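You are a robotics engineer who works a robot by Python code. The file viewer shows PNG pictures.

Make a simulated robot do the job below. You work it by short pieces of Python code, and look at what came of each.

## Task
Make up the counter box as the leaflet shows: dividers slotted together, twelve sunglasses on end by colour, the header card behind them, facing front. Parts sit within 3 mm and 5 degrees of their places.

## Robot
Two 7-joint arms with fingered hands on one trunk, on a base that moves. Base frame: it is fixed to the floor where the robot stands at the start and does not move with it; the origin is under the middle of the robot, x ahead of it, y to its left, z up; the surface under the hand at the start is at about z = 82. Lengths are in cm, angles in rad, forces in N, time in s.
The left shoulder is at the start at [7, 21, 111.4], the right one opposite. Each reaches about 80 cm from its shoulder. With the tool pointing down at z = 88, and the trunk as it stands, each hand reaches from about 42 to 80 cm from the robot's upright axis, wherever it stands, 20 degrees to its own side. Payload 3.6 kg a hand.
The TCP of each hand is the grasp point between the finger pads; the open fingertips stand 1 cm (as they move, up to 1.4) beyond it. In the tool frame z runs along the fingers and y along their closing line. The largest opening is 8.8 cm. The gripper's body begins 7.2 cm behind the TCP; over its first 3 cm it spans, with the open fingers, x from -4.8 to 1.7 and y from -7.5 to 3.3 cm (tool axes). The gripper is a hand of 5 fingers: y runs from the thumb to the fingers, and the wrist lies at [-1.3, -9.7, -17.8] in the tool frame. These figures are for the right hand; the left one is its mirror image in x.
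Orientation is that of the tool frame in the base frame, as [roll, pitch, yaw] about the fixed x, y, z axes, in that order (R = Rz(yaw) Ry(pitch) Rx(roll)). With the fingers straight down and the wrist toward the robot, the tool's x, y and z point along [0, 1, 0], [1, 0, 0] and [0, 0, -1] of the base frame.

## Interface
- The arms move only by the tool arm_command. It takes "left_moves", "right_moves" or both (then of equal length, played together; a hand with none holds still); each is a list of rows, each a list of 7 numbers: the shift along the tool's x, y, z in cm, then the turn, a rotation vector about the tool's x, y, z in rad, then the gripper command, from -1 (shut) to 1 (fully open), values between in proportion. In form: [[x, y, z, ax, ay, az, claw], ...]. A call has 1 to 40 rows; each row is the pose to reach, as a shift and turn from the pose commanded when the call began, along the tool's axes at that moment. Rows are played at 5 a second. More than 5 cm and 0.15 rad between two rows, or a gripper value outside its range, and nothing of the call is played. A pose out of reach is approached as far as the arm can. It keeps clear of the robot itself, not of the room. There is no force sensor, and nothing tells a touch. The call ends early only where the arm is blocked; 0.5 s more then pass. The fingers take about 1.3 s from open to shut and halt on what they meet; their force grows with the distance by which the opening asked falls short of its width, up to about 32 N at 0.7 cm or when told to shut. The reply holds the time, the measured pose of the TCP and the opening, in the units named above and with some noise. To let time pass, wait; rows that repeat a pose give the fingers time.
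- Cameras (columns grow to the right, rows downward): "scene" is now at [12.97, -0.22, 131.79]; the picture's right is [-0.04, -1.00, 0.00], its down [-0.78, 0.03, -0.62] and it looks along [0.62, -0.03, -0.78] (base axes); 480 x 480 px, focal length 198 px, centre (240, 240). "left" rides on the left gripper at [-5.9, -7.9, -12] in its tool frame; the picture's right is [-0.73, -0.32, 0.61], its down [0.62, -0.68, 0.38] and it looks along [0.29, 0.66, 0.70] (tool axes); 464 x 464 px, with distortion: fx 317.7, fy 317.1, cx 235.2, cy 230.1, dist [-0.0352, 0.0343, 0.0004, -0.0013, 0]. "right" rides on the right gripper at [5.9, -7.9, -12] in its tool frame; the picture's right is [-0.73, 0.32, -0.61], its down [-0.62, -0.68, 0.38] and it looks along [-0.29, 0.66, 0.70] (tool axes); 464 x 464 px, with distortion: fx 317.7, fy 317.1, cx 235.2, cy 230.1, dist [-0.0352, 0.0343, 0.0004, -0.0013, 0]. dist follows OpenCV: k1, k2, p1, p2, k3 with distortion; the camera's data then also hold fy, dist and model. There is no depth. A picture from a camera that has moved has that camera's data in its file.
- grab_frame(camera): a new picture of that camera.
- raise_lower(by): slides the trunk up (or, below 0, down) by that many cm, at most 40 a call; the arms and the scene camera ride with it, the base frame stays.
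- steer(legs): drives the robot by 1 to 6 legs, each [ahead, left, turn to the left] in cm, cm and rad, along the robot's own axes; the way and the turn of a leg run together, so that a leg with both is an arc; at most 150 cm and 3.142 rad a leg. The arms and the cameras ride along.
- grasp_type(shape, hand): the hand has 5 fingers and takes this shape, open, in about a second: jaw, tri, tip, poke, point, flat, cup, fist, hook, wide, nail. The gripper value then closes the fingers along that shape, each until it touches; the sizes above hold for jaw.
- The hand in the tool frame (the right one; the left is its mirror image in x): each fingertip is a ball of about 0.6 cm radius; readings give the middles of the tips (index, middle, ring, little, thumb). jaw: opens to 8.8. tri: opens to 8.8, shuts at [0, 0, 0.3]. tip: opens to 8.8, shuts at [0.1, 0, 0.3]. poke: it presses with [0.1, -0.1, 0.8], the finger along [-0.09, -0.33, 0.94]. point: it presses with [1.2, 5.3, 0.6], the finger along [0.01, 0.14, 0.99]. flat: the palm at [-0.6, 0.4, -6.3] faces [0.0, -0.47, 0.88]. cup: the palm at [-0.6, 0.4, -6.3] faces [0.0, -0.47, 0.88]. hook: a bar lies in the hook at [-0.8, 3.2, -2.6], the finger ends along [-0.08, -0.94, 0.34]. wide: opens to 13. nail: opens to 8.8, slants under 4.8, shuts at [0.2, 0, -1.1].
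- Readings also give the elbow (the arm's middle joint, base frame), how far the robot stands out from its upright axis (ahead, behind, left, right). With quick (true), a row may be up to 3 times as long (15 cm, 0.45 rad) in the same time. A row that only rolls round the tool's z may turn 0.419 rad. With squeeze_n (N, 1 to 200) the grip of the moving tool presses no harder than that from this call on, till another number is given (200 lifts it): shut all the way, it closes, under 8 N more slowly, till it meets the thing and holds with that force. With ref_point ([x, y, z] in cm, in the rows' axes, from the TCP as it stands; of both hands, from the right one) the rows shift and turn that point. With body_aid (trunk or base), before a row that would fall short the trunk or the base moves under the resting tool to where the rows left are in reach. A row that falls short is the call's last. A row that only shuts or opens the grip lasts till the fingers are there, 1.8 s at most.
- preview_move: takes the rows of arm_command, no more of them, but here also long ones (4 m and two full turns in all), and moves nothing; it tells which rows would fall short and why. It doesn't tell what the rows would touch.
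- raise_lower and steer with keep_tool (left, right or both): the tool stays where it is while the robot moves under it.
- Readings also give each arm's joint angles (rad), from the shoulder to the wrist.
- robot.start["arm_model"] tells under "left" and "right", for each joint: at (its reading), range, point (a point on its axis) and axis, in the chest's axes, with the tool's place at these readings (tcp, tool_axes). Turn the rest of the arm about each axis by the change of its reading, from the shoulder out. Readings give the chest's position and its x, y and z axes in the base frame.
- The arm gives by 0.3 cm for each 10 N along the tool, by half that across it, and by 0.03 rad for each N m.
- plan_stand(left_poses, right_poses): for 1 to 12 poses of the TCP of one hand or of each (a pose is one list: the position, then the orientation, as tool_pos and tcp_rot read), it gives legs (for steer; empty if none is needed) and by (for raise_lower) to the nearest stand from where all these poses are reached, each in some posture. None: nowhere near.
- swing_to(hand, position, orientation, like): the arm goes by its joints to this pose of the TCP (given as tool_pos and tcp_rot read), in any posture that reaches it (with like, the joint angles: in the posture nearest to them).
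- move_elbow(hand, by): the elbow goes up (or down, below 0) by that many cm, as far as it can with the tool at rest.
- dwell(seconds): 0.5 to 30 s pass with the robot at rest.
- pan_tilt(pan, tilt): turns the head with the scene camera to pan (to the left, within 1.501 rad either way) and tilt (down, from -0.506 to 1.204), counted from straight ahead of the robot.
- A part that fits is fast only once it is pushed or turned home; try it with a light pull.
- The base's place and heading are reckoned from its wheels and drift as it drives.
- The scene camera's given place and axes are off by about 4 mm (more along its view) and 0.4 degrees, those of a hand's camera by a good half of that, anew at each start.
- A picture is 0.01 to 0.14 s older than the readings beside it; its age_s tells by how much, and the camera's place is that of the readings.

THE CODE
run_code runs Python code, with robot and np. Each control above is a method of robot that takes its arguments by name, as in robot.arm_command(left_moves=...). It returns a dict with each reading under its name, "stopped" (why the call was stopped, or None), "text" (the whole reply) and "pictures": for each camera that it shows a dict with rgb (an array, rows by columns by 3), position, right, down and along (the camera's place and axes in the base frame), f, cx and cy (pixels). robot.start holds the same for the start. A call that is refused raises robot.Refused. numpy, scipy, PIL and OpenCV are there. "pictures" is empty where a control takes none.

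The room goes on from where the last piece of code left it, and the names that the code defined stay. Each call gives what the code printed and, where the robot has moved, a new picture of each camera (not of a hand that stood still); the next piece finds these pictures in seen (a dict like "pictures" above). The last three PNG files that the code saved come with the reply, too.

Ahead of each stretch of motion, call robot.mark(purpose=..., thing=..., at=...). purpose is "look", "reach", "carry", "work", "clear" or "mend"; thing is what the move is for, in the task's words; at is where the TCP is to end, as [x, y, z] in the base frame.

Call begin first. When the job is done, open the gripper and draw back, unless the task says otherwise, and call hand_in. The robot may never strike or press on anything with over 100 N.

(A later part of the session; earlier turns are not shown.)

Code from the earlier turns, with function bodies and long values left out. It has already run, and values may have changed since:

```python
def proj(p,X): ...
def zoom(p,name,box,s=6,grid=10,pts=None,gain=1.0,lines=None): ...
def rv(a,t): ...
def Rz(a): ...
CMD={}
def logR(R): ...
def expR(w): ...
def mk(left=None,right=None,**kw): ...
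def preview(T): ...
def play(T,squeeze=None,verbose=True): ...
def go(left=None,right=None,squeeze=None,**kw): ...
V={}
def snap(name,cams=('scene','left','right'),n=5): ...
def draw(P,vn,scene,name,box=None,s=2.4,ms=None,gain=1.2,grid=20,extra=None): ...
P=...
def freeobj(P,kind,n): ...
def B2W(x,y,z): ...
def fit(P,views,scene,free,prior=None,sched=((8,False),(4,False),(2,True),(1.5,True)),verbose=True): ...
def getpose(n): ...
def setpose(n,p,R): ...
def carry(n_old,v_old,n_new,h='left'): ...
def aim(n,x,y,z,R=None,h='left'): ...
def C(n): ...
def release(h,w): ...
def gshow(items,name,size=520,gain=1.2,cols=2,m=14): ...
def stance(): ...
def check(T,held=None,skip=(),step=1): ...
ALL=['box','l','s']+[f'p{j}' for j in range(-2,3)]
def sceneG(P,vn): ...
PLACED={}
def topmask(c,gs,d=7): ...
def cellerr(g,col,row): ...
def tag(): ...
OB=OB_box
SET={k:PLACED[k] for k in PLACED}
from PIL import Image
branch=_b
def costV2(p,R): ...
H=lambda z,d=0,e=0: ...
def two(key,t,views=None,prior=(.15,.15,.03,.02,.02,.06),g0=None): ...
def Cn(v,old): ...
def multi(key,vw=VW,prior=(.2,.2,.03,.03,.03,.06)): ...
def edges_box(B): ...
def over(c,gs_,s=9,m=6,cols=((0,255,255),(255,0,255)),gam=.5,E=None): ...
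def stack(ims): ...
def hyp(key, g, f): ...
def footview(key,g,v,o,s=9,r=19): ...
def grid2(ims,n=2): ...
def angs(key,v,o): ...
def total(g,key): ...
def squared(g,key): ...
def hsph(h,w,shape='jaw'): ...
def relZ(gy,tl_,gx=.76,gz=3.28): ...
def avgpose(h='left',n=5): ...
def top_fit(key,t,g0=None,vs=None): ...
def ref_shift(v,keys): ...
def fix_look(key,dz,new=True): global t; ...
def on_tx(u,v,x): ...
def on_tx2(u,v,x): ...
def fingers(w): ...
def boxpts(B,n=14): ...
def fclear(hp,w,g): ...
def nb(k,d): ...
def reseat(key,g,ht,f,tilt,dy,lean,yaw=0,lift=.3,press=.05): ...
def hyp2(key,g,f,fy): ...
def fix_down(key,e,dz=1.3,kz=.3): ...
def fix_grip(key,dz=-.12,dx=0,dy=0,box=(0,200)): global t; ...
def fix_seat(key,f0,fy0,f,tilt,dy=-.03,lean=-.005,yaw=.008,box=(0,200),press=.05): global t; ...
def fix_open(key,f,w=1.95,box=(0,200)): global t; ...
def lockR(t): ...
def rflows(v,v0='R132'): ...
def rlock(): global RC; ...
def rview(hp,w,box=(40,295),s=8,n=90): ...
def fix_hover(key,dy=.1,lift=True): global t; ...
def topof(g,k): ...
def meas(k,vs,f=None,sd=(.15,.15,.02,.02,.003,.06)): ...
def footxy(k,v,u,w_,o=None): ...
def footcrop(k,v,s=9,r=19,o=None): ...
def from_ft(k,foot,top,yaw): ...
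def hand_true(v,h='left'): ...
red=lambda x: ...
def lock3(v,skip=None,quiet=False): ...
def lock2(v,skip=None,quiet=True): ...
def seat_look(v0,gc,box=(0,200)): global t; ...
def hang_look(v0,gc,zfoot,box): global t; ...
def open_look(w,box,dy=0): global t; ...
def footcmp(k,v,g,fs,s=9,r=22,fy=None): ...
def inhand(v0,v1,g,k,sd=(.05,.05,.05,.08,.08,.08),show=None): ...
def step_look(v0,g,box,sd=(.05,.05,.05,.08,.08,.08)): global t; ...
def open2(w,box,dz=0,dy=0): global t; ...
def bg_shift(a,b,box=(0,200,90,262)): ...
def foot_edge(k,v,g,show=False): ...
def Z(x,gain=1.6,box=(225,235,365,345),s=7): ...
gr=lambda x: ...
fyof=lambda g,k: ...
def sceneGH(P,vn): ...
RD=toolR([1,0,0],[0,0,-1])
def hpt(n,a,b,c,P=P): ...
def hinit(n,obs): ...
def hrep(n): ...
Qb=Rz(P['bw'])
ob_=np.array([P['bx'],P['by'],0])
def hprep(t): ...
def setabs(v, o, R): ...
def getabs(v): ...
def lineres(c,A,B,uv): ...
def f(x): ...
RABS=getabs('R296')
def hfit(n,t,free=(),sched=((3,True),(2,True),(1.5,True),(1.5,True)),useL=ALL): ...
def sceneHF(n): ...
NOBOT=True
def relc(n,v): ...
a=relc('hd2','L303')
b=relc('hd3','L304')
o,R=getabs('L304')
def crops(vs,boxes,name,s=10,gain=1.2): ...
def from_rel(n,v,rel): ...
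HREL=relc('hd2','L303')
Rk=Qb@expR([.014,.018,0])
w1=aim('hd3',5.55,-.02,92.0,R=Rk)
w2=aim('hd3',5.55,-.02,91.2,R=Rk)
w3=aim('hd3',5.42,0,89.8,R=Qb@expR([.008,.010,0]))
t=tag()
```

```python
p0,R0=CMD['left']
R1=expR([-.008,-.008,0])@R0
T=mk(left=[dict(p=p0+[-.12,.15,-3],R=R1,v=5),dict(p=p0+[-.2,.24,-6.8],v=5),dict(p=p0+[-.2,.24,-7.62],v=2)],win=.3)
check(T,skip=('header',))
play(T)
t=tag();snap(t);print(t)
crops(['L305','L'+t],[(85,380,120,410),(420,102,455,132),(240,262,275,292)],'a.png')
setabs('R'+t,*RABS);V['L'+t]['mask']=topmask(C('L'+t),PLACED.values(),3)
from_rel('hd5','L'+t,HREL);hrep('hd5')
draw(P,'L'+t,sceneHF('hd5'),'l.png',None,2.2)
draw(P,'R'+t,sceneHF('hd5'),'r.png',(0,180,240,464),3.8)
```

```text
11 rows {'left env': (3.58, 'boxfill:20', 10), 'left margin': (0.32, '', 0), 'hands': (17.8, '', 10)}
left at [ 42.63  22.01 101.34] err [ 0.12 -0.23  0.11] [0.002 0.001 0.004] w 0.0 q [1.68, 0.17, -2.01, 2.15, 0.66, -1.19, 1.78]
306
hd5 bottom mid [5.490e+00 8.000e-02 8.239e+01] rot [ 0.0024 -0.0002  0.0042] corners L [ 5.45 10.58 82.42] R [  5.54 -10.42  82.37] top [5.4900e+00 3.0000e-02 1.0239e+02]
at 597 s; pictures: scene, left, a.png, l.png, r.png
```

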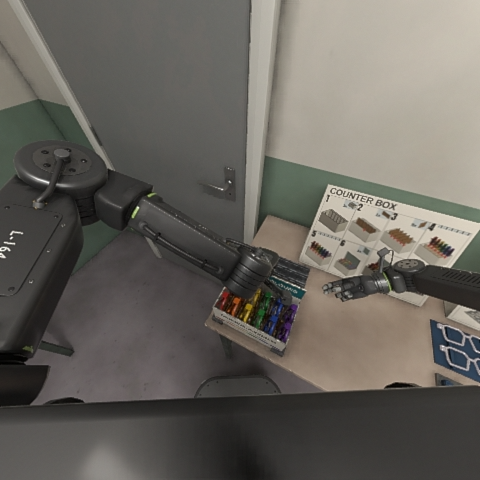

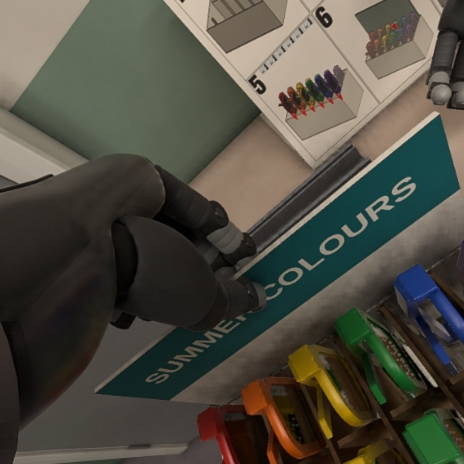

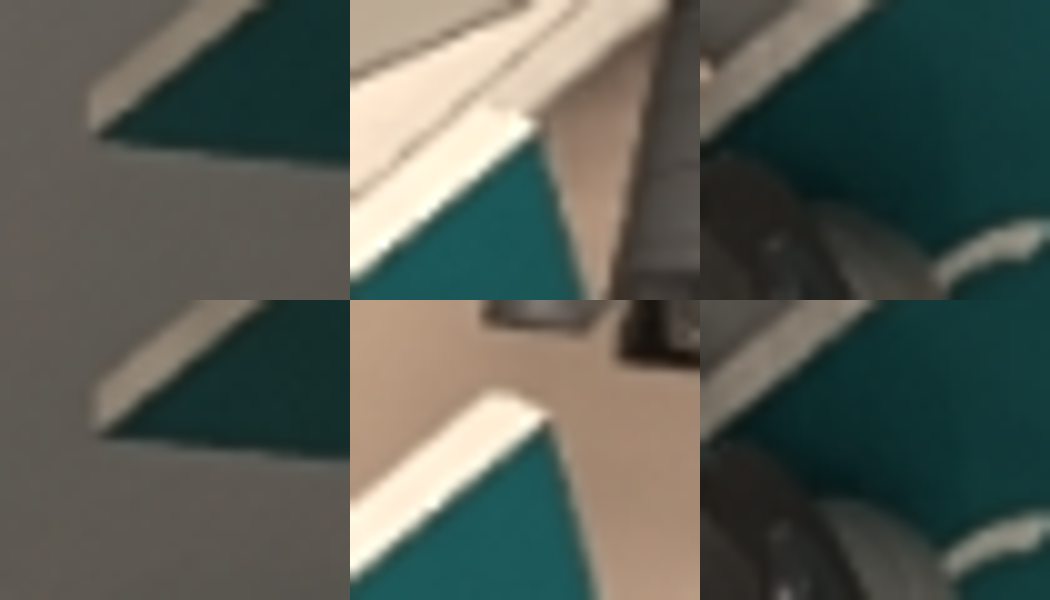

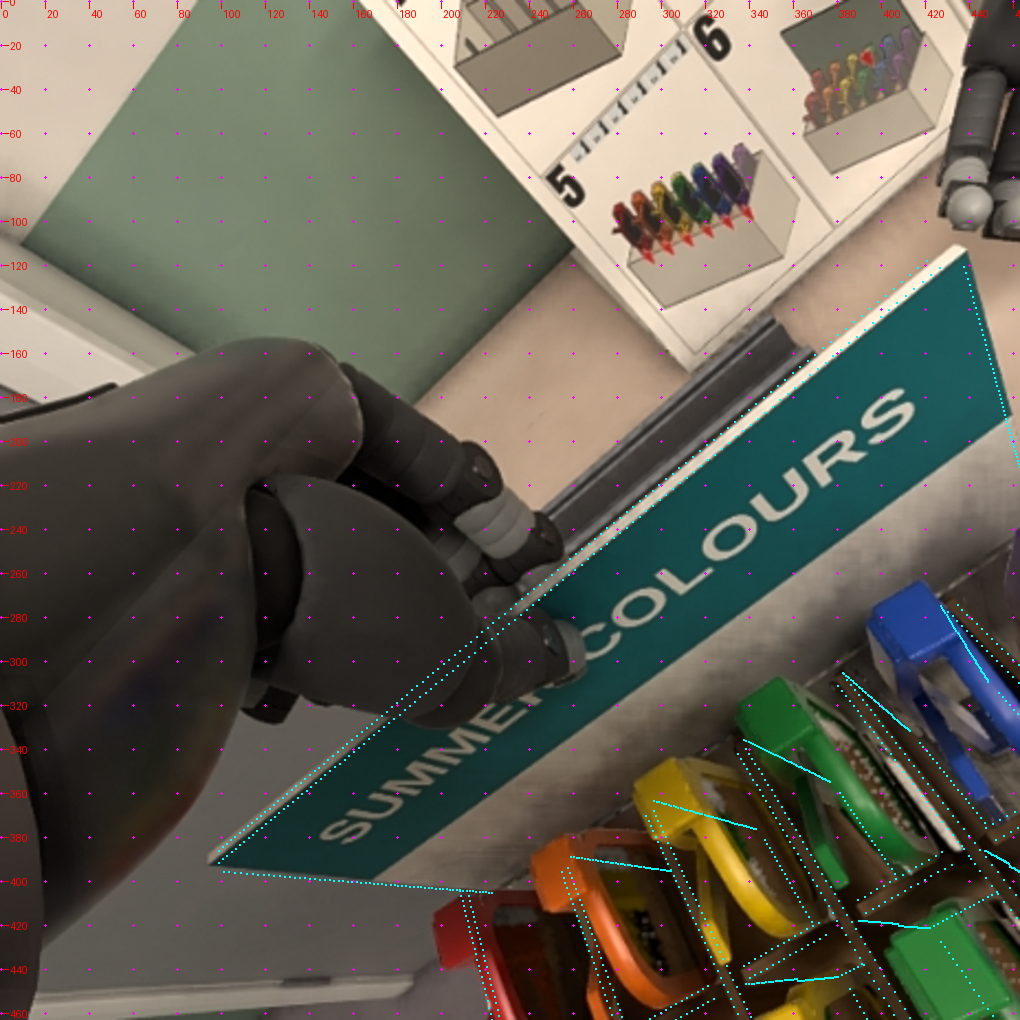

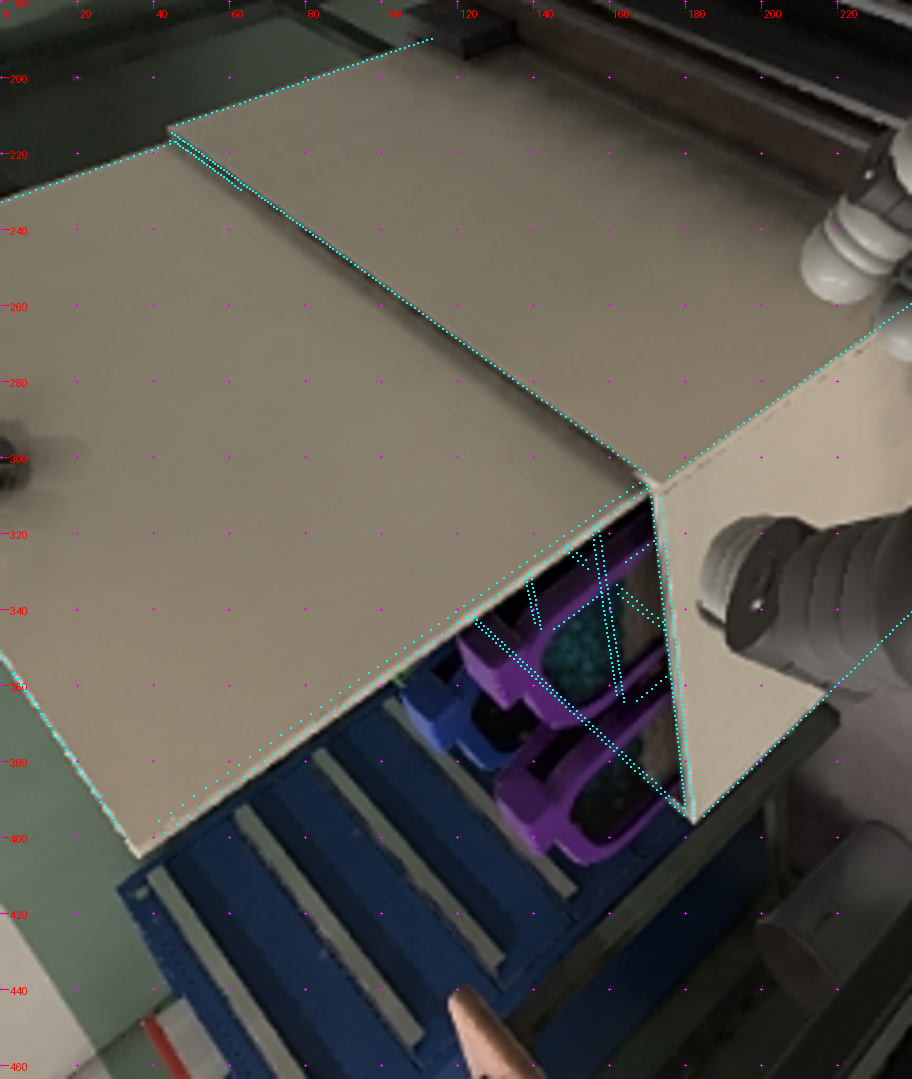

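```python
st=stance()
for p,R in (([42.5,22.2,107],RD),([36,24,110],RD),([34,28,112],Rz(-.4)@RD),([33,32,112],Rz(-.6)@RD),([32,36,110],Rz(-.8)@RD),([30,40,110],Rz(-.8)@RD),([36,30,110],Rz(-.3)@RD),([32,34,112],rv([0,1,0],-.3)@Rz(-.5)@RD),([28,34,108],Rz(-.5)@rv([0,1,0],-.3)@RD)):
    m,q,e=branch('left',p,R,st)
    c=dict(C('L306'));o,Rc=getabs('L306');hp=CMD['left'];Q=R@hp[1].T;c['position']=np.array(p)+Q@(o-hp[0]);c['right'],c['down'],c['along']=(Q@Rc).T
    print(p,round(m,2),None if q is None else q.round(2),[proj(c,B2W(x,y,96)).round().tolist() for x in(-5,5) for y in(-10,10)])
```

```text
[42.5, 22.2, 107] 0.35 [ 2.07  0.07 -2.11  2.17  0.97 -0.95  1.88] [[696.0, 430.0], [293.0, 570.0], [467.0, 245.0], [237.0, 396.0]]
[36, 24, 110] 0.08 [ 2.81 -0.3  -2.39  2.43  0.49 -0.4   2.91] [[548.0, 285.0], [292.0, 430.0], [427.0, 188.0], [247.0, 321.0]]
[34, 28, 112] 0.01 [ 1.37  0.67 -1.33  2.5   1.06 -1.36  0.91] [[486.0, 183.0], [350.0, 393.0], [373.0, 156.0], [268.0, 320.0]]
[33, 32, 112] 0.04 [ 1.1   0.81 -1.03  2.47  1.23 -1.35  0.44] [[445.0, 133.0], [367.0, 342.0], [344.0, 133.0], [274.0, 298.0]]
[32, 36, 110] 0.12 [ 0.95  0.95 -0.92  2.39  1.42 -1.26 -0.  ] [[388.0, 91.0], [356.0, 284.0], [301.0, 113.0], [260.0, 271.0]]
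[30, 40, 110] 0.13 [ 0.79  1.08 -0.73  2.39  1.52 -1.27 -0.17] [[374.0, 67.0], [342.0, 238.0], [293.0, 91.0], [255.0, 235.0]]
[36, 30, 110] 0.07 [ 1.53  0.71 -1.57  2.44  0.99 -1.2   1.03] [[566.0, 164.0], [373.0, 393.0], [420.0, 129.0], [284.0, 305.0]]
[32, 34, 112] -0.17 [ 0.37  0.6  -0.4   2.68  0.86 -1.55  0.13] [[542.0, 110.0], [424.0, 345.0], [416.0, 127.0], [329.0, 296.0]]
[28, 34, 108] -0.2 [-0.06  0.48 -0.09  2.71  0.96 -1.5  -0.15] [[453.0, 131.0], [335.0, 323.0], [362.0, 139.0], [266.0, 283.0]]
at 597 s; pictures: none, as the robot has not moved
```

```python
OB['header']=(B2W(5.4,0,0),Qb,[-.3,-10.55,82],[.3,10.55,102.5])
robot.mark(purpose='clear',thing='header card',at=[34,37,111])
release('left',2.2)
p0,R0=CMD['left']
T=mk(left=[dict(p=p0+[0,0,5],v=9),dict(p=[40,27,110],R=Rz(-.25)@RD,w=5),dict(p=[34,37,111],R=Rz(-.7)@RD,w=8.8)],win=.5)
check(T,skip=());r_=preview(T)
assert 'every row is in reach' in r_['text']
play(T)
t=tag();snap(t);print(t)
setabs('R'+t,*RABS)
draw(P,'L'+t,sceneHF('hd5'),'l.png',None,2.2)
draw(P,'R'+t,sceneHF('hd5'),'r.png',(0,180,240,464),3.8)
zoom(C('S'+t),'s.png',(195,235,335,365),7,grid=0,gain=1.2)
```

```text
left at [ 42.71  22.16 101.18] err [ 0.2  -0.08 -0.05] [0.002 0.002 0.004] w 2.2 q [1.67, 0.17, -2.01, 2.15, 0.66, -1.19, 1.78]
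11 rows {'left env': (0.72, 'header:0', 0), 'left margin': (0.15, '', 7), 'hands': (17.81, '', 0)}
11 rows: every row is in reach
left fingertips at the last pose, as now bent (base frame): [[34.9, 35.3, 110.7], [35.8, 36.3, 110.7], [35.0, 38.8, 115.8], [35.5, 39.7, 116.3], [32.8, 38.0, 110.8]]
left at [ 33.93  36.88 110.93] err [-0.07 -0.12 -0.07] [-0.001 -0.008  0.005] w 8.16 q [2.08, 0.94, -2.15, 2.36, 1.55, -0.61, 0.2]
307
at 610 s; pictures: scene, left, l.png, r.png, s.png
```

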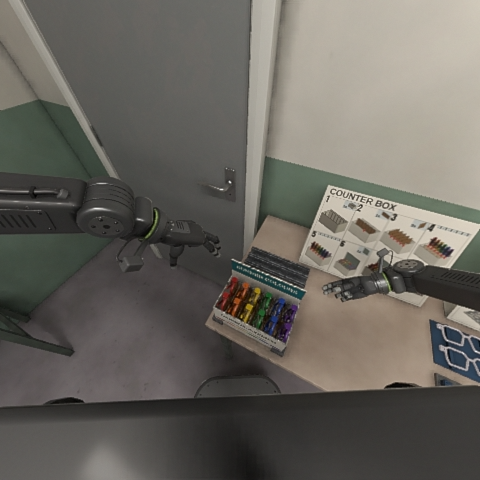

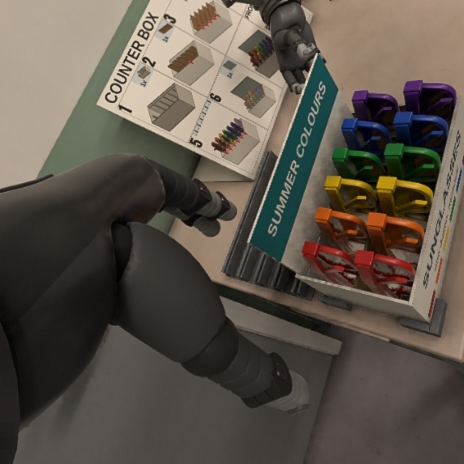

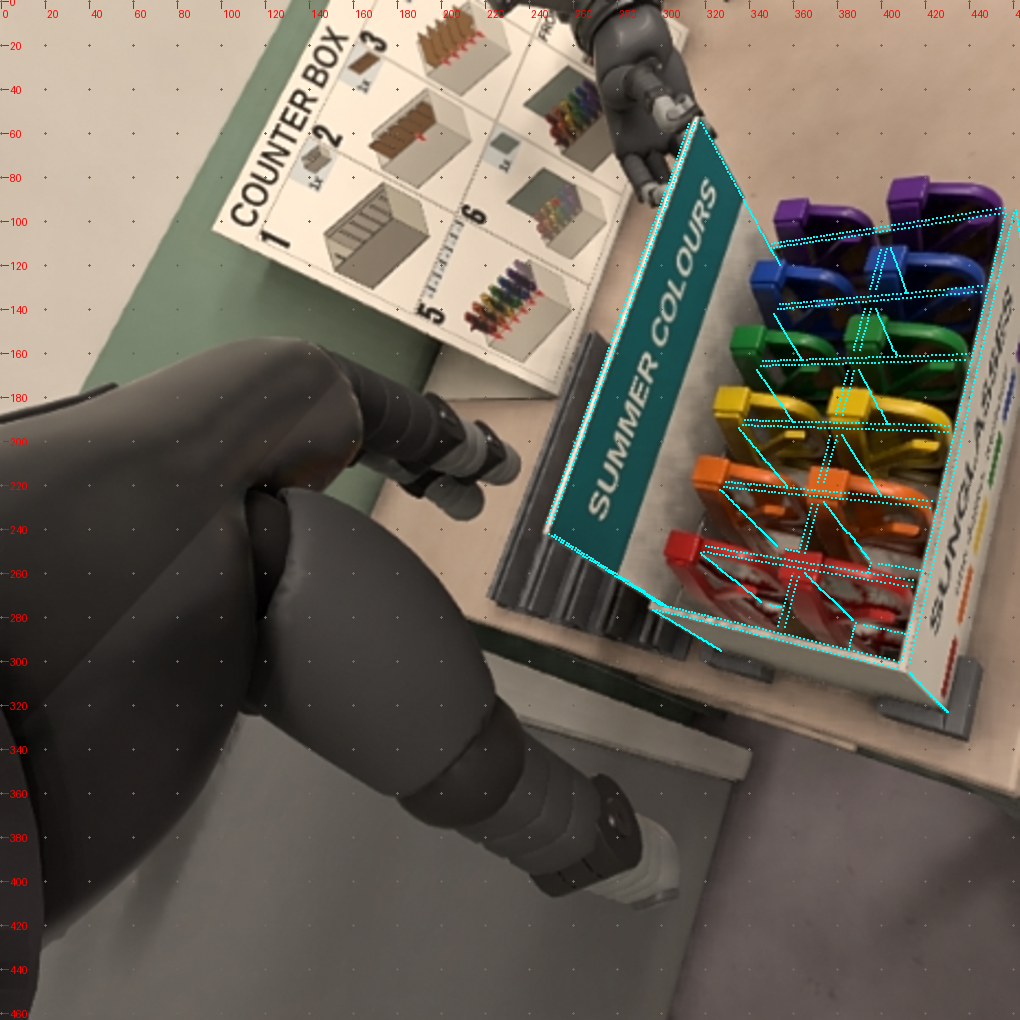

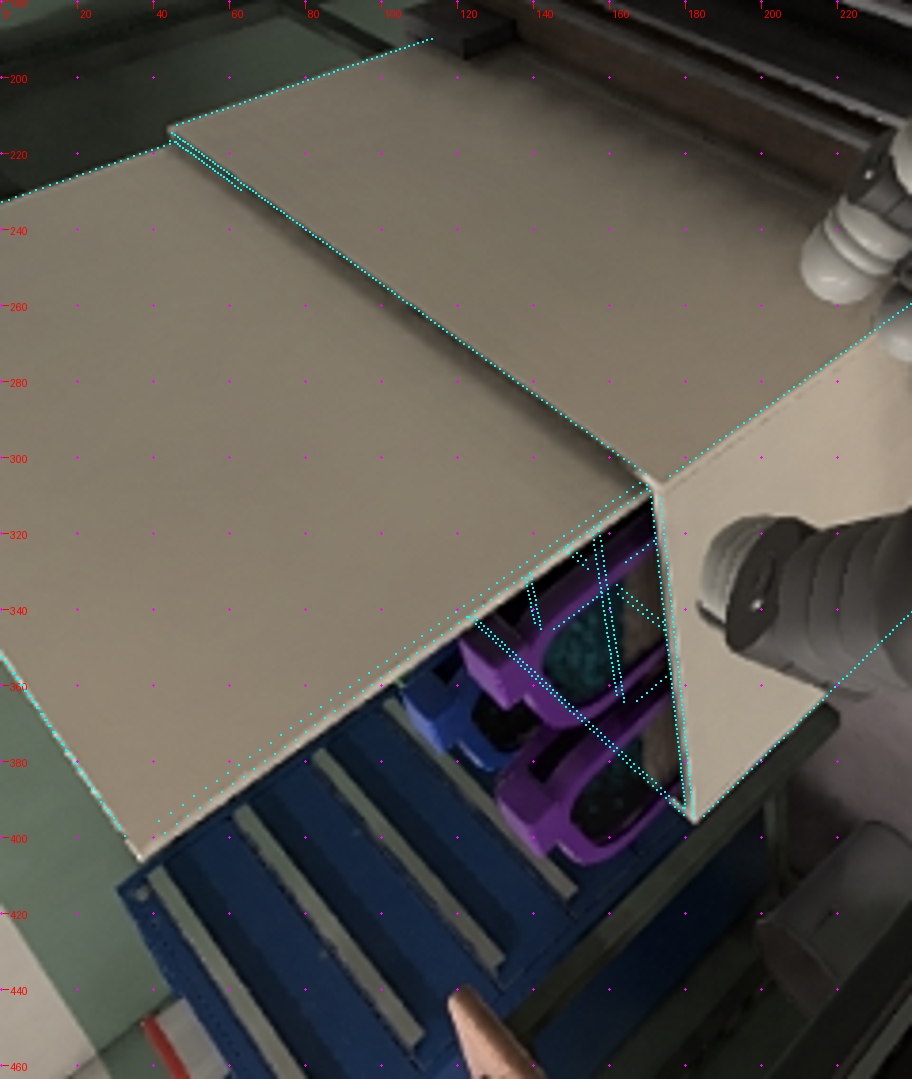

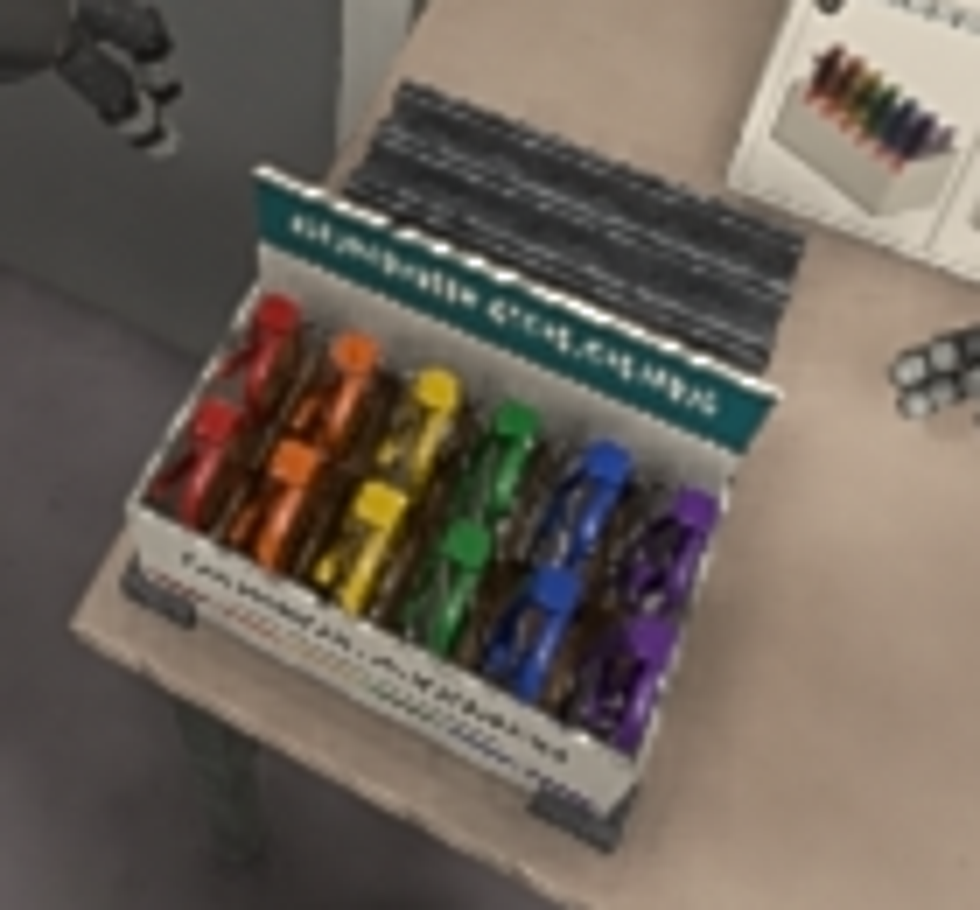

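```python
lock2('L307')
V['R307']['mask']=False
setpose('hd6',B2W(5.4,0,82.42),Qb)
pr={f'R307_{i}':(P[f'R307_{i}'],.001 if i<3 else .00003) for i in range(6)};pr.update({f'L307_{i}':(P[f'L307_{i}'],.03 if i<3 else .001) for i in range(6)})
fit(P,{'L307':['box','h'],'R307':['h']},sceneHF('hd6'),['hd6_'+k_ for k_ in 'xyzabc'],pr,sched=((2,True),(1.5,True),(1.5,True)));hrep('hd6')
for k_ in SET:
    print(k_,'before',cellerr(SET[k_],*k_),topof(SET[k_],k_)[:2])
    g_=top_fit(k_,None,vs=['L307']);print('      top now',topof(g_,k_))
zoom(C('L307'),'a.png',(290,70,464,330),4.5,grid=0,gain=1.3)
```

```text
L307 [ 0.01 -0.03 -0.02] [-0.     0.    -0.001] refs ['rf', 'of', 'rb', 'yf', 'ob', 'gf', 'yb'] [[0.0, 0.05], [0.0, 0.01], [-0.02, -0.19], [0.01, -0.14], [0.01, -0.0], [0.0, -0.01], [-0.02, 0.02]] 69
{'L307': (194, 0.08), 'R307': (83, 0.15)}
hd6_x=42.573(0.088) hd6_y=22.065(0.055) hd6_z=82.381(0.023) hd6_a=-0.002(0.003) hd6_b=-0.004(0.005) hd6_c=-0.002(0.002)
hd6 bottom mid [ 5.430e+00 -1.000e-02  8.238e+01] rot [-0.0022 -0.0044 -0.0076] corners L [ 5.51 10.49 82.36] R [  5.35 -10.51  82.4 ] top [5.3400e+00 3.0000e-02 1.0238e+02]
('orange', 'back') before foot [ 0.35 -0.12 -0.03] mid [-0.17 -0.14 -0.05] turn [ 0.1 -4.2  1.9] deg [-0.66 -0.12]
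      top now [-0.69 -0.14  0.01]
('yellow', 'back') before foot [ 0.29 -0.2  -0.03] mid [-0.15 -0.21 -0.04] turn [ 0.  -3.6  2.3] deg [-0.58 -0.18]
      top now [-0.64 -0.17  0.01]
('green', 'back') before foot [ 0.    0.03 -0.03] mid [-0.21  0.04 -0.03] turn [-0.1 -1.7  1.3] deg [-0.41  0.08]
      top now [-0.45  0.04 -0.  ]
('blue', 'back') before foot [ 0.11 -0.17 -0.  ] mid [-0.13 -0.12 -0.01] turn [-0.3 -2.  -4. ] deg [-0.41 -0.15]
      top now [-0.46 -0.12  0.02]
('purple', 'back') before foot [ 0.11 -0.1  -0.03] mid [-0.22 -0.09 -0.04] turn [ 0.  -2.7 -4. ] deg [-0.59 -0.16]
      top now [-0.68 -0.15  0.  ]
('red', 'back') before foot [ 0.14  0.02 -0.04] mid [-0.13  0.12 -0.05] turn [-0.8 -2.3 -2.8] deg [-0.43  0.17]
      top now [-0.49 -0.03 -0.  ]
('red', 'front') before foot [ 0.09 -0.16 -0.02] mid [-0.16 -0.09 -0.02] turn [-0.6 -2.1  1.6] deg [-0.4   0.01]
      top now [-0.42  0.05  0.02]
('orange', 'front') before foot [ 0.47  0.08 -0.02] mid [-0.04  0.03 -0.04] turn [ 0.3 -4.2  0.7] deg [-0.54  0.  ]
      top now [-0.58 -0.01  0.02]
('yellow', 'front') before foot [ 0.15 -0.02 -0.05] mid [-0.18  0.05 -0.06] turn [-0.6 -2.8 -2.5] deg [-0.54  0.09]
      top now [-0.57 -0.07 -0.  ]
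('green', 'front') before foot [ 0.05  0.02 -0.02] mid [-0.18  0.01 -0.03] turn [ 0.1 -1.9 -0.4] deg [-0.41 -0.  ]
      top now [-0.46 -0.03  0.01]
('blue', 'front') before foot [ 0.05 -0.26 -0.03] mid [-0.24 -0.1  -0.04] turn [-1.3 -2.4 -1. ] deg [-0.54  0.05]
      top now [-0.52  0.05  0.01]
('purple', 'front') before foot [ 0.2  -0.14 -0.  ] mid [-0.17 -0.14 -0.01] turn [ 0.  -3.  -0.7] deg [-0.54 -0.15]
      top now [-0.61 -0.03  0.03]
at 610 s; pictures: a.png
```

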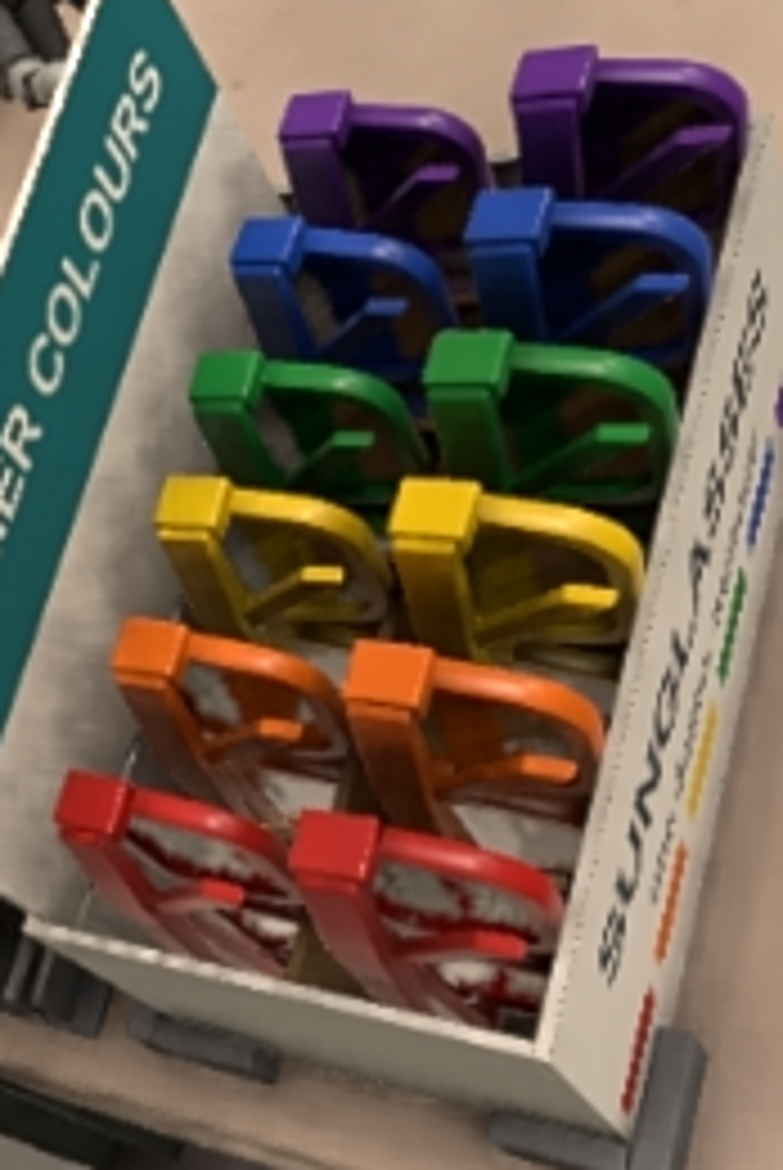

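```python
lock2('L305');lock2('L306')
for k_ in SET:
    try:
        g_=meas(k_,['L307']+(['L306'] if k_[0] not in('purple',) and k_[1]=='back' else []))
    except Exception as e: print(k_,'ERR',e)
```

```text
L305 [0.01 0.03 0.09] [-0.    -0.002  0.   ] refs ['bb', 'gb', 'yb', 'ob', 'rb'] [[-0.04, 0.01], [0.01, -0.01], [-0.01, 0.01], [0.02, -0.0], [0.03, -0.19]] 33
L306 [-0.01 -0.05  0.04] [-0.    -0.002 -0.   ] refs ['gf', 'bb', 'gb', 'yb', 'ob', 'rb'] [[-0.02, -0.01], [-0.01, 0.01], [-0.0, 0.0], [0.01, 0.01], [0.03, 0.01], [0.03, -0.15]] 26
('orange', 'back') ['L307', 'L306'] foot [ 0.34 -0.22 -0.03] mid [-0.16 -0.17 -0.05] turn [-0.4 -4.2 -2. ] deg top [-0.69 -0.15]
('yellow', 'back') ['L307', 'L306'] foot [ 0.27 -0.14 -0.02] mid [-0.17 -0.17 -0.03] turn [ 0.3 -3.6 -1. ] deg top [-0.62 -0.22]
('green', 'back') ['L307', 'L306'] foot [-0.02 -0.01 -0.02] mid [-0.22  0.04 -0.03] turn [-0.4 -1.7 -2.1] deg top [-0.44  0.05]
('blue', 'back') ['L307', 'L306'] foot [ 0.1  -0.11  0.  ] mid [-0.14 -0.08 -0.  ] turn [-0.2 -1.9 -6.9] deg top [-0.44 -0.17]
('purple', 'back') ['L307'] foot [ 0.02 -0.1  -0.03] mid [-0.31 -0.09 -0.04] turn [-0.1 -2.8 -3.7] deg top [-0.68 -0.14]
('red', 'back') ['L307', 'L306'] foot [ 0.01 -0.04 -0.03] mid [-0.26 -0.01 -0.04] turn [-0.2 -2.3  0.5] deg top [-0.54  0.02]
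('red', 'front') ['L307'] foot [ 0.08 -0.02 -0.02] mid [-0.17 -0.01 -0.02] turn [-0.1 -2.1  2.8] deg top [-0.41  0.05]
('orange', 'front') ['L307'] foot [ 0.43 -0.01 -0.02] mid [-0.07 -0.01 -0.04] turn [-0.  -4.2  0.8] deg top [-0.57  0.  ]
('yellow', 'front') ['L307'] foot [ 0.11 -0.02 -0.05] mid [-0.23 -0.04 -0.05] turn [ 0.2 -2.8 -0.9] deg top [-0.57 -0.08]
('green', 'front') ['L307'] foot [ 0.    0.07 -0.02] mid [-0.23  0.02 -0.02] turn [ 0.4 -1.9 -0.1] deg top [-0.46 -0.03]
('blue', 'front') ['L307'] foot [ 0.07 -0.25 -0.03] mid [-0.21 -0.09 -0.04] turn [-1.3 -2.4 -1.6] deg top [-0.52  0.05]
('purple', 'front') ['L307'] foot [ 0.14 -0.09 -0.01] mid [-0.23 -0.04 -0.02] turn [-0.4 -3.1 -1.7] deg top [-0.62 -0.01]
at 610 s; pictures: none, as the robot has not moved
```

```python
for v_ in ('L306','L305','L299','L296','L307'): print(v_,(Qb.T@(C(v_)['position']-ob_)).round(1))
zoom(C('L306'),'a.png',(325,250,464,420),6.5,grid=0,gain=1.7)
```

```text
L306 [ -3.3  -5.4 113.1]
L305 [ -3.   -5.7 120.6]
L299 [ -1.1  -5.6 125. ]
L296 [ -2.4   5.8 110.7]
L307 [-12.8  15.8 122.8]
at 610 s; pictures: a.png
```

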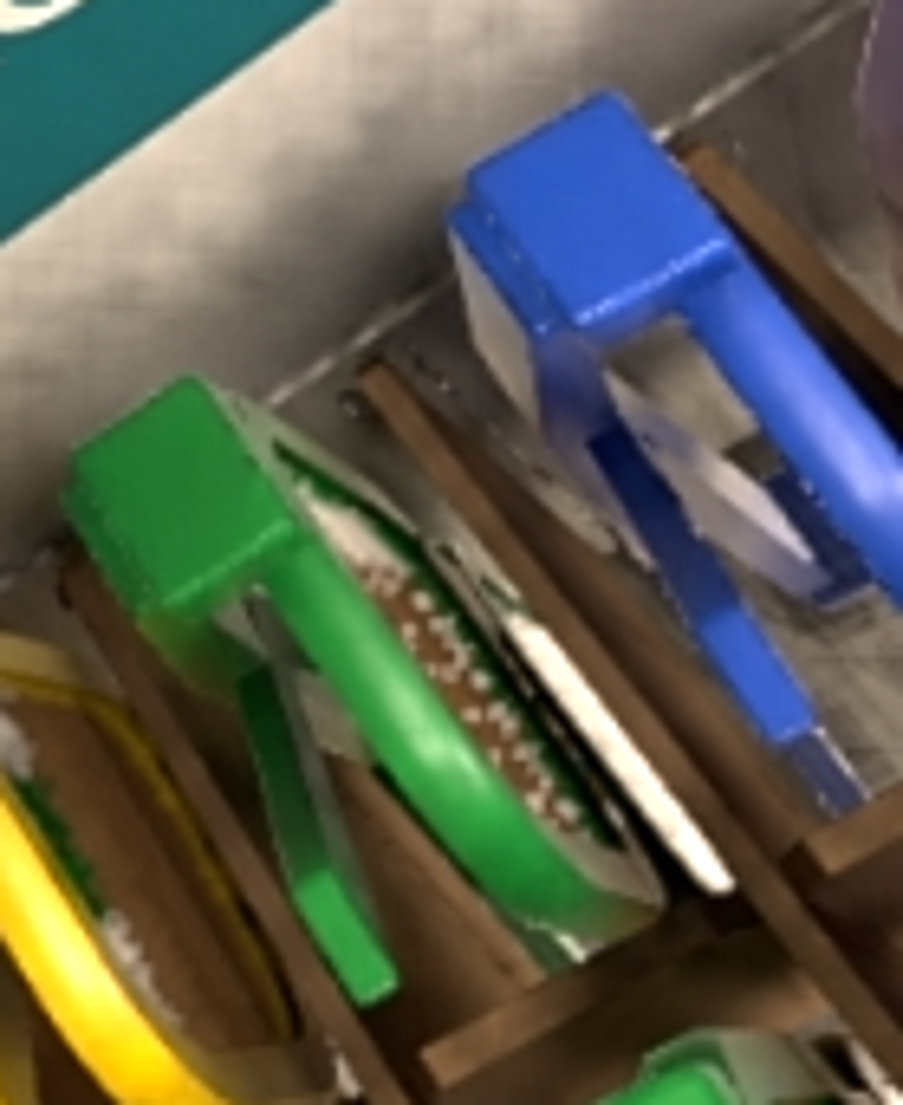

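```python
for v_ in ('L296','L299','L304'): lock2(v_)
kb=('blue','back')
res={}
for vs in (['L296'],['L299'],['L304'],['L305'],['L306'],['L307'],['L296','L305','L306','L307']):
    for k_ in (('green','back'),kb):
        res[k_[0],tuple(vs)]=meas(k_,vs)
gA=SET[kb];gB=res['blue',('L296','L305','L306','L307')]
gshow([('L306',*gA),('L306',*gB),('L296',*gA),('L296',*gB)],'a.png',gain=1.7)
gshow([('L305',*gA),('L305',*gB),('L307',*gA),('L307',*gB)],'b.png',gain=1.7)
```

```text
L296 [ 0.05 -0.04 -0.03] [-0.001  0.    -0.001] refs ['ob', 'yf', 'yb', 'gf', 'bf', 'pf'] [[0.02, 0.02], [-0.02, -0.15], [-0.01, 0.02], [-0.02, -0.02], [0.01, -0.03], [-0.03, 0.05]] 51
L299 [0.18 0.02 0.12] [-0.002 -0.    -0.   ] refs ['gb', 'yb', 'ob', 'rb'] [[-0.03, 0.03], [-0.02, 0.0], [-0.01, -0.01], [0.01, -0.18]] 81
L304 [0.08 0.02 0.15] [ 0.    -0.002  0.   ] refs ['bb', 'gb', 'yb', 'ob', 'rb'] [[-0.01, 0.01], [0.01, 0.02], [0.0, 0.0], [-0.0, -0.02], [-0.01, -0.2]] 44
('green', 'back') ['L296'] foot [-0.02 -0.11 -0.03] mid [-0.23 -0.03 -0.03] turn [-0.7 -1.7  2. ] deg top [-0.43  0.1 ]
('blue', 'back') ['L296'] foot [ 0.11 -0.35 -0.01] mid [-0.13 -0.2  -0.01] turn [-1.2 -2.  -3.7] deg top [-0.41 -0.13]
('green', 'back') ['L299'] foot [-0.01 -0.01 -0.03] mid [-0.21  0.06 -0.03] turn [-0.5 -1.7 -2.2] deg top [-0.44  0.09]
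('blue', 'back') ['L299'] foot [ 0.12 -0.39 -0.  ] mid [-0.12 -0.4  -0.01] turn [ 0.2 -2.  -6.8] deg top [-0.42 -0.54]
('green', 'back') ['L304'] foot [ 0.04 -0.   -0.03] mid [-0.17  0.07 -0.03] turn [-0.5 -1.7 -1.4] deg top [-0.39  0.11]
('blue', 'back') ['L304'] foot [ 0.13 -0.26 -0.01] mid [-0.11 -0.12 -0.01] turn [-1.  -2.  -7.1] deg top [-0.41 -0.12]
('green', 'back') ['L305'] foot [ 0.03  0.05 -0.03] mid [-0.18  0.09 -0.03] turn [-0.2 -1.7 -2.2] deg top [-0.4   0.08]
('blue', 'back') ['L305'] foot [ 0.1  -0.21 -0.01] mid [-0.13 -0.11 -0.01] turn [-0.7 -2.  -7.4] deg top [-0.44 -0.14]
('green', 'back') ['L306'] foot [ 0.02  0.02 -0.03] mid [-0.18  0.07 -0.03] turn [-0.4 -1.7 -2.1] deg top [-0.41  0.08]
('blue', 'back') ['L306'] foot [ 0.11 -0.21 -0.  ] mid [-0.12 -0.11 -0.01] turn [-0.7 -1.9 -7.2] deg top [-0.43 -0.14]
('green', 'back') ['L307'] foot [-0.04 -0.01 -0.03] mid [-0.25  0.   -0.03] turn [-0.1 -1.7  2.1] deg top [-0.44  0.06]
('blue', 'back') ['L307'] foot [ 0.05 -0.14 -0.01] mid [-0.19 -0.1  -0.01] turn [-0.3 -2.  -3.1] deg top [-0.46 -0.11]
('green', 'back') ['L296', 'L305', 'L306', 'L307'] foot [-0.01 -0.01 -0.02] mid [-0.21  0.04 -0.03] turn [-0.4 -1.7 -2. ] deg top [-0.43  0.06]
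('blue', 'back') ['L296', 'L305', 'L306', 'L307'] foot [ 0.09 -0.25  0.  ] mid [-0.14 -0.14 -0.  ] turn [-0.8 -1.9 -7. ] deg top [-0.44 -0.16]
at 610 s; pictures: a.png, b.png
```

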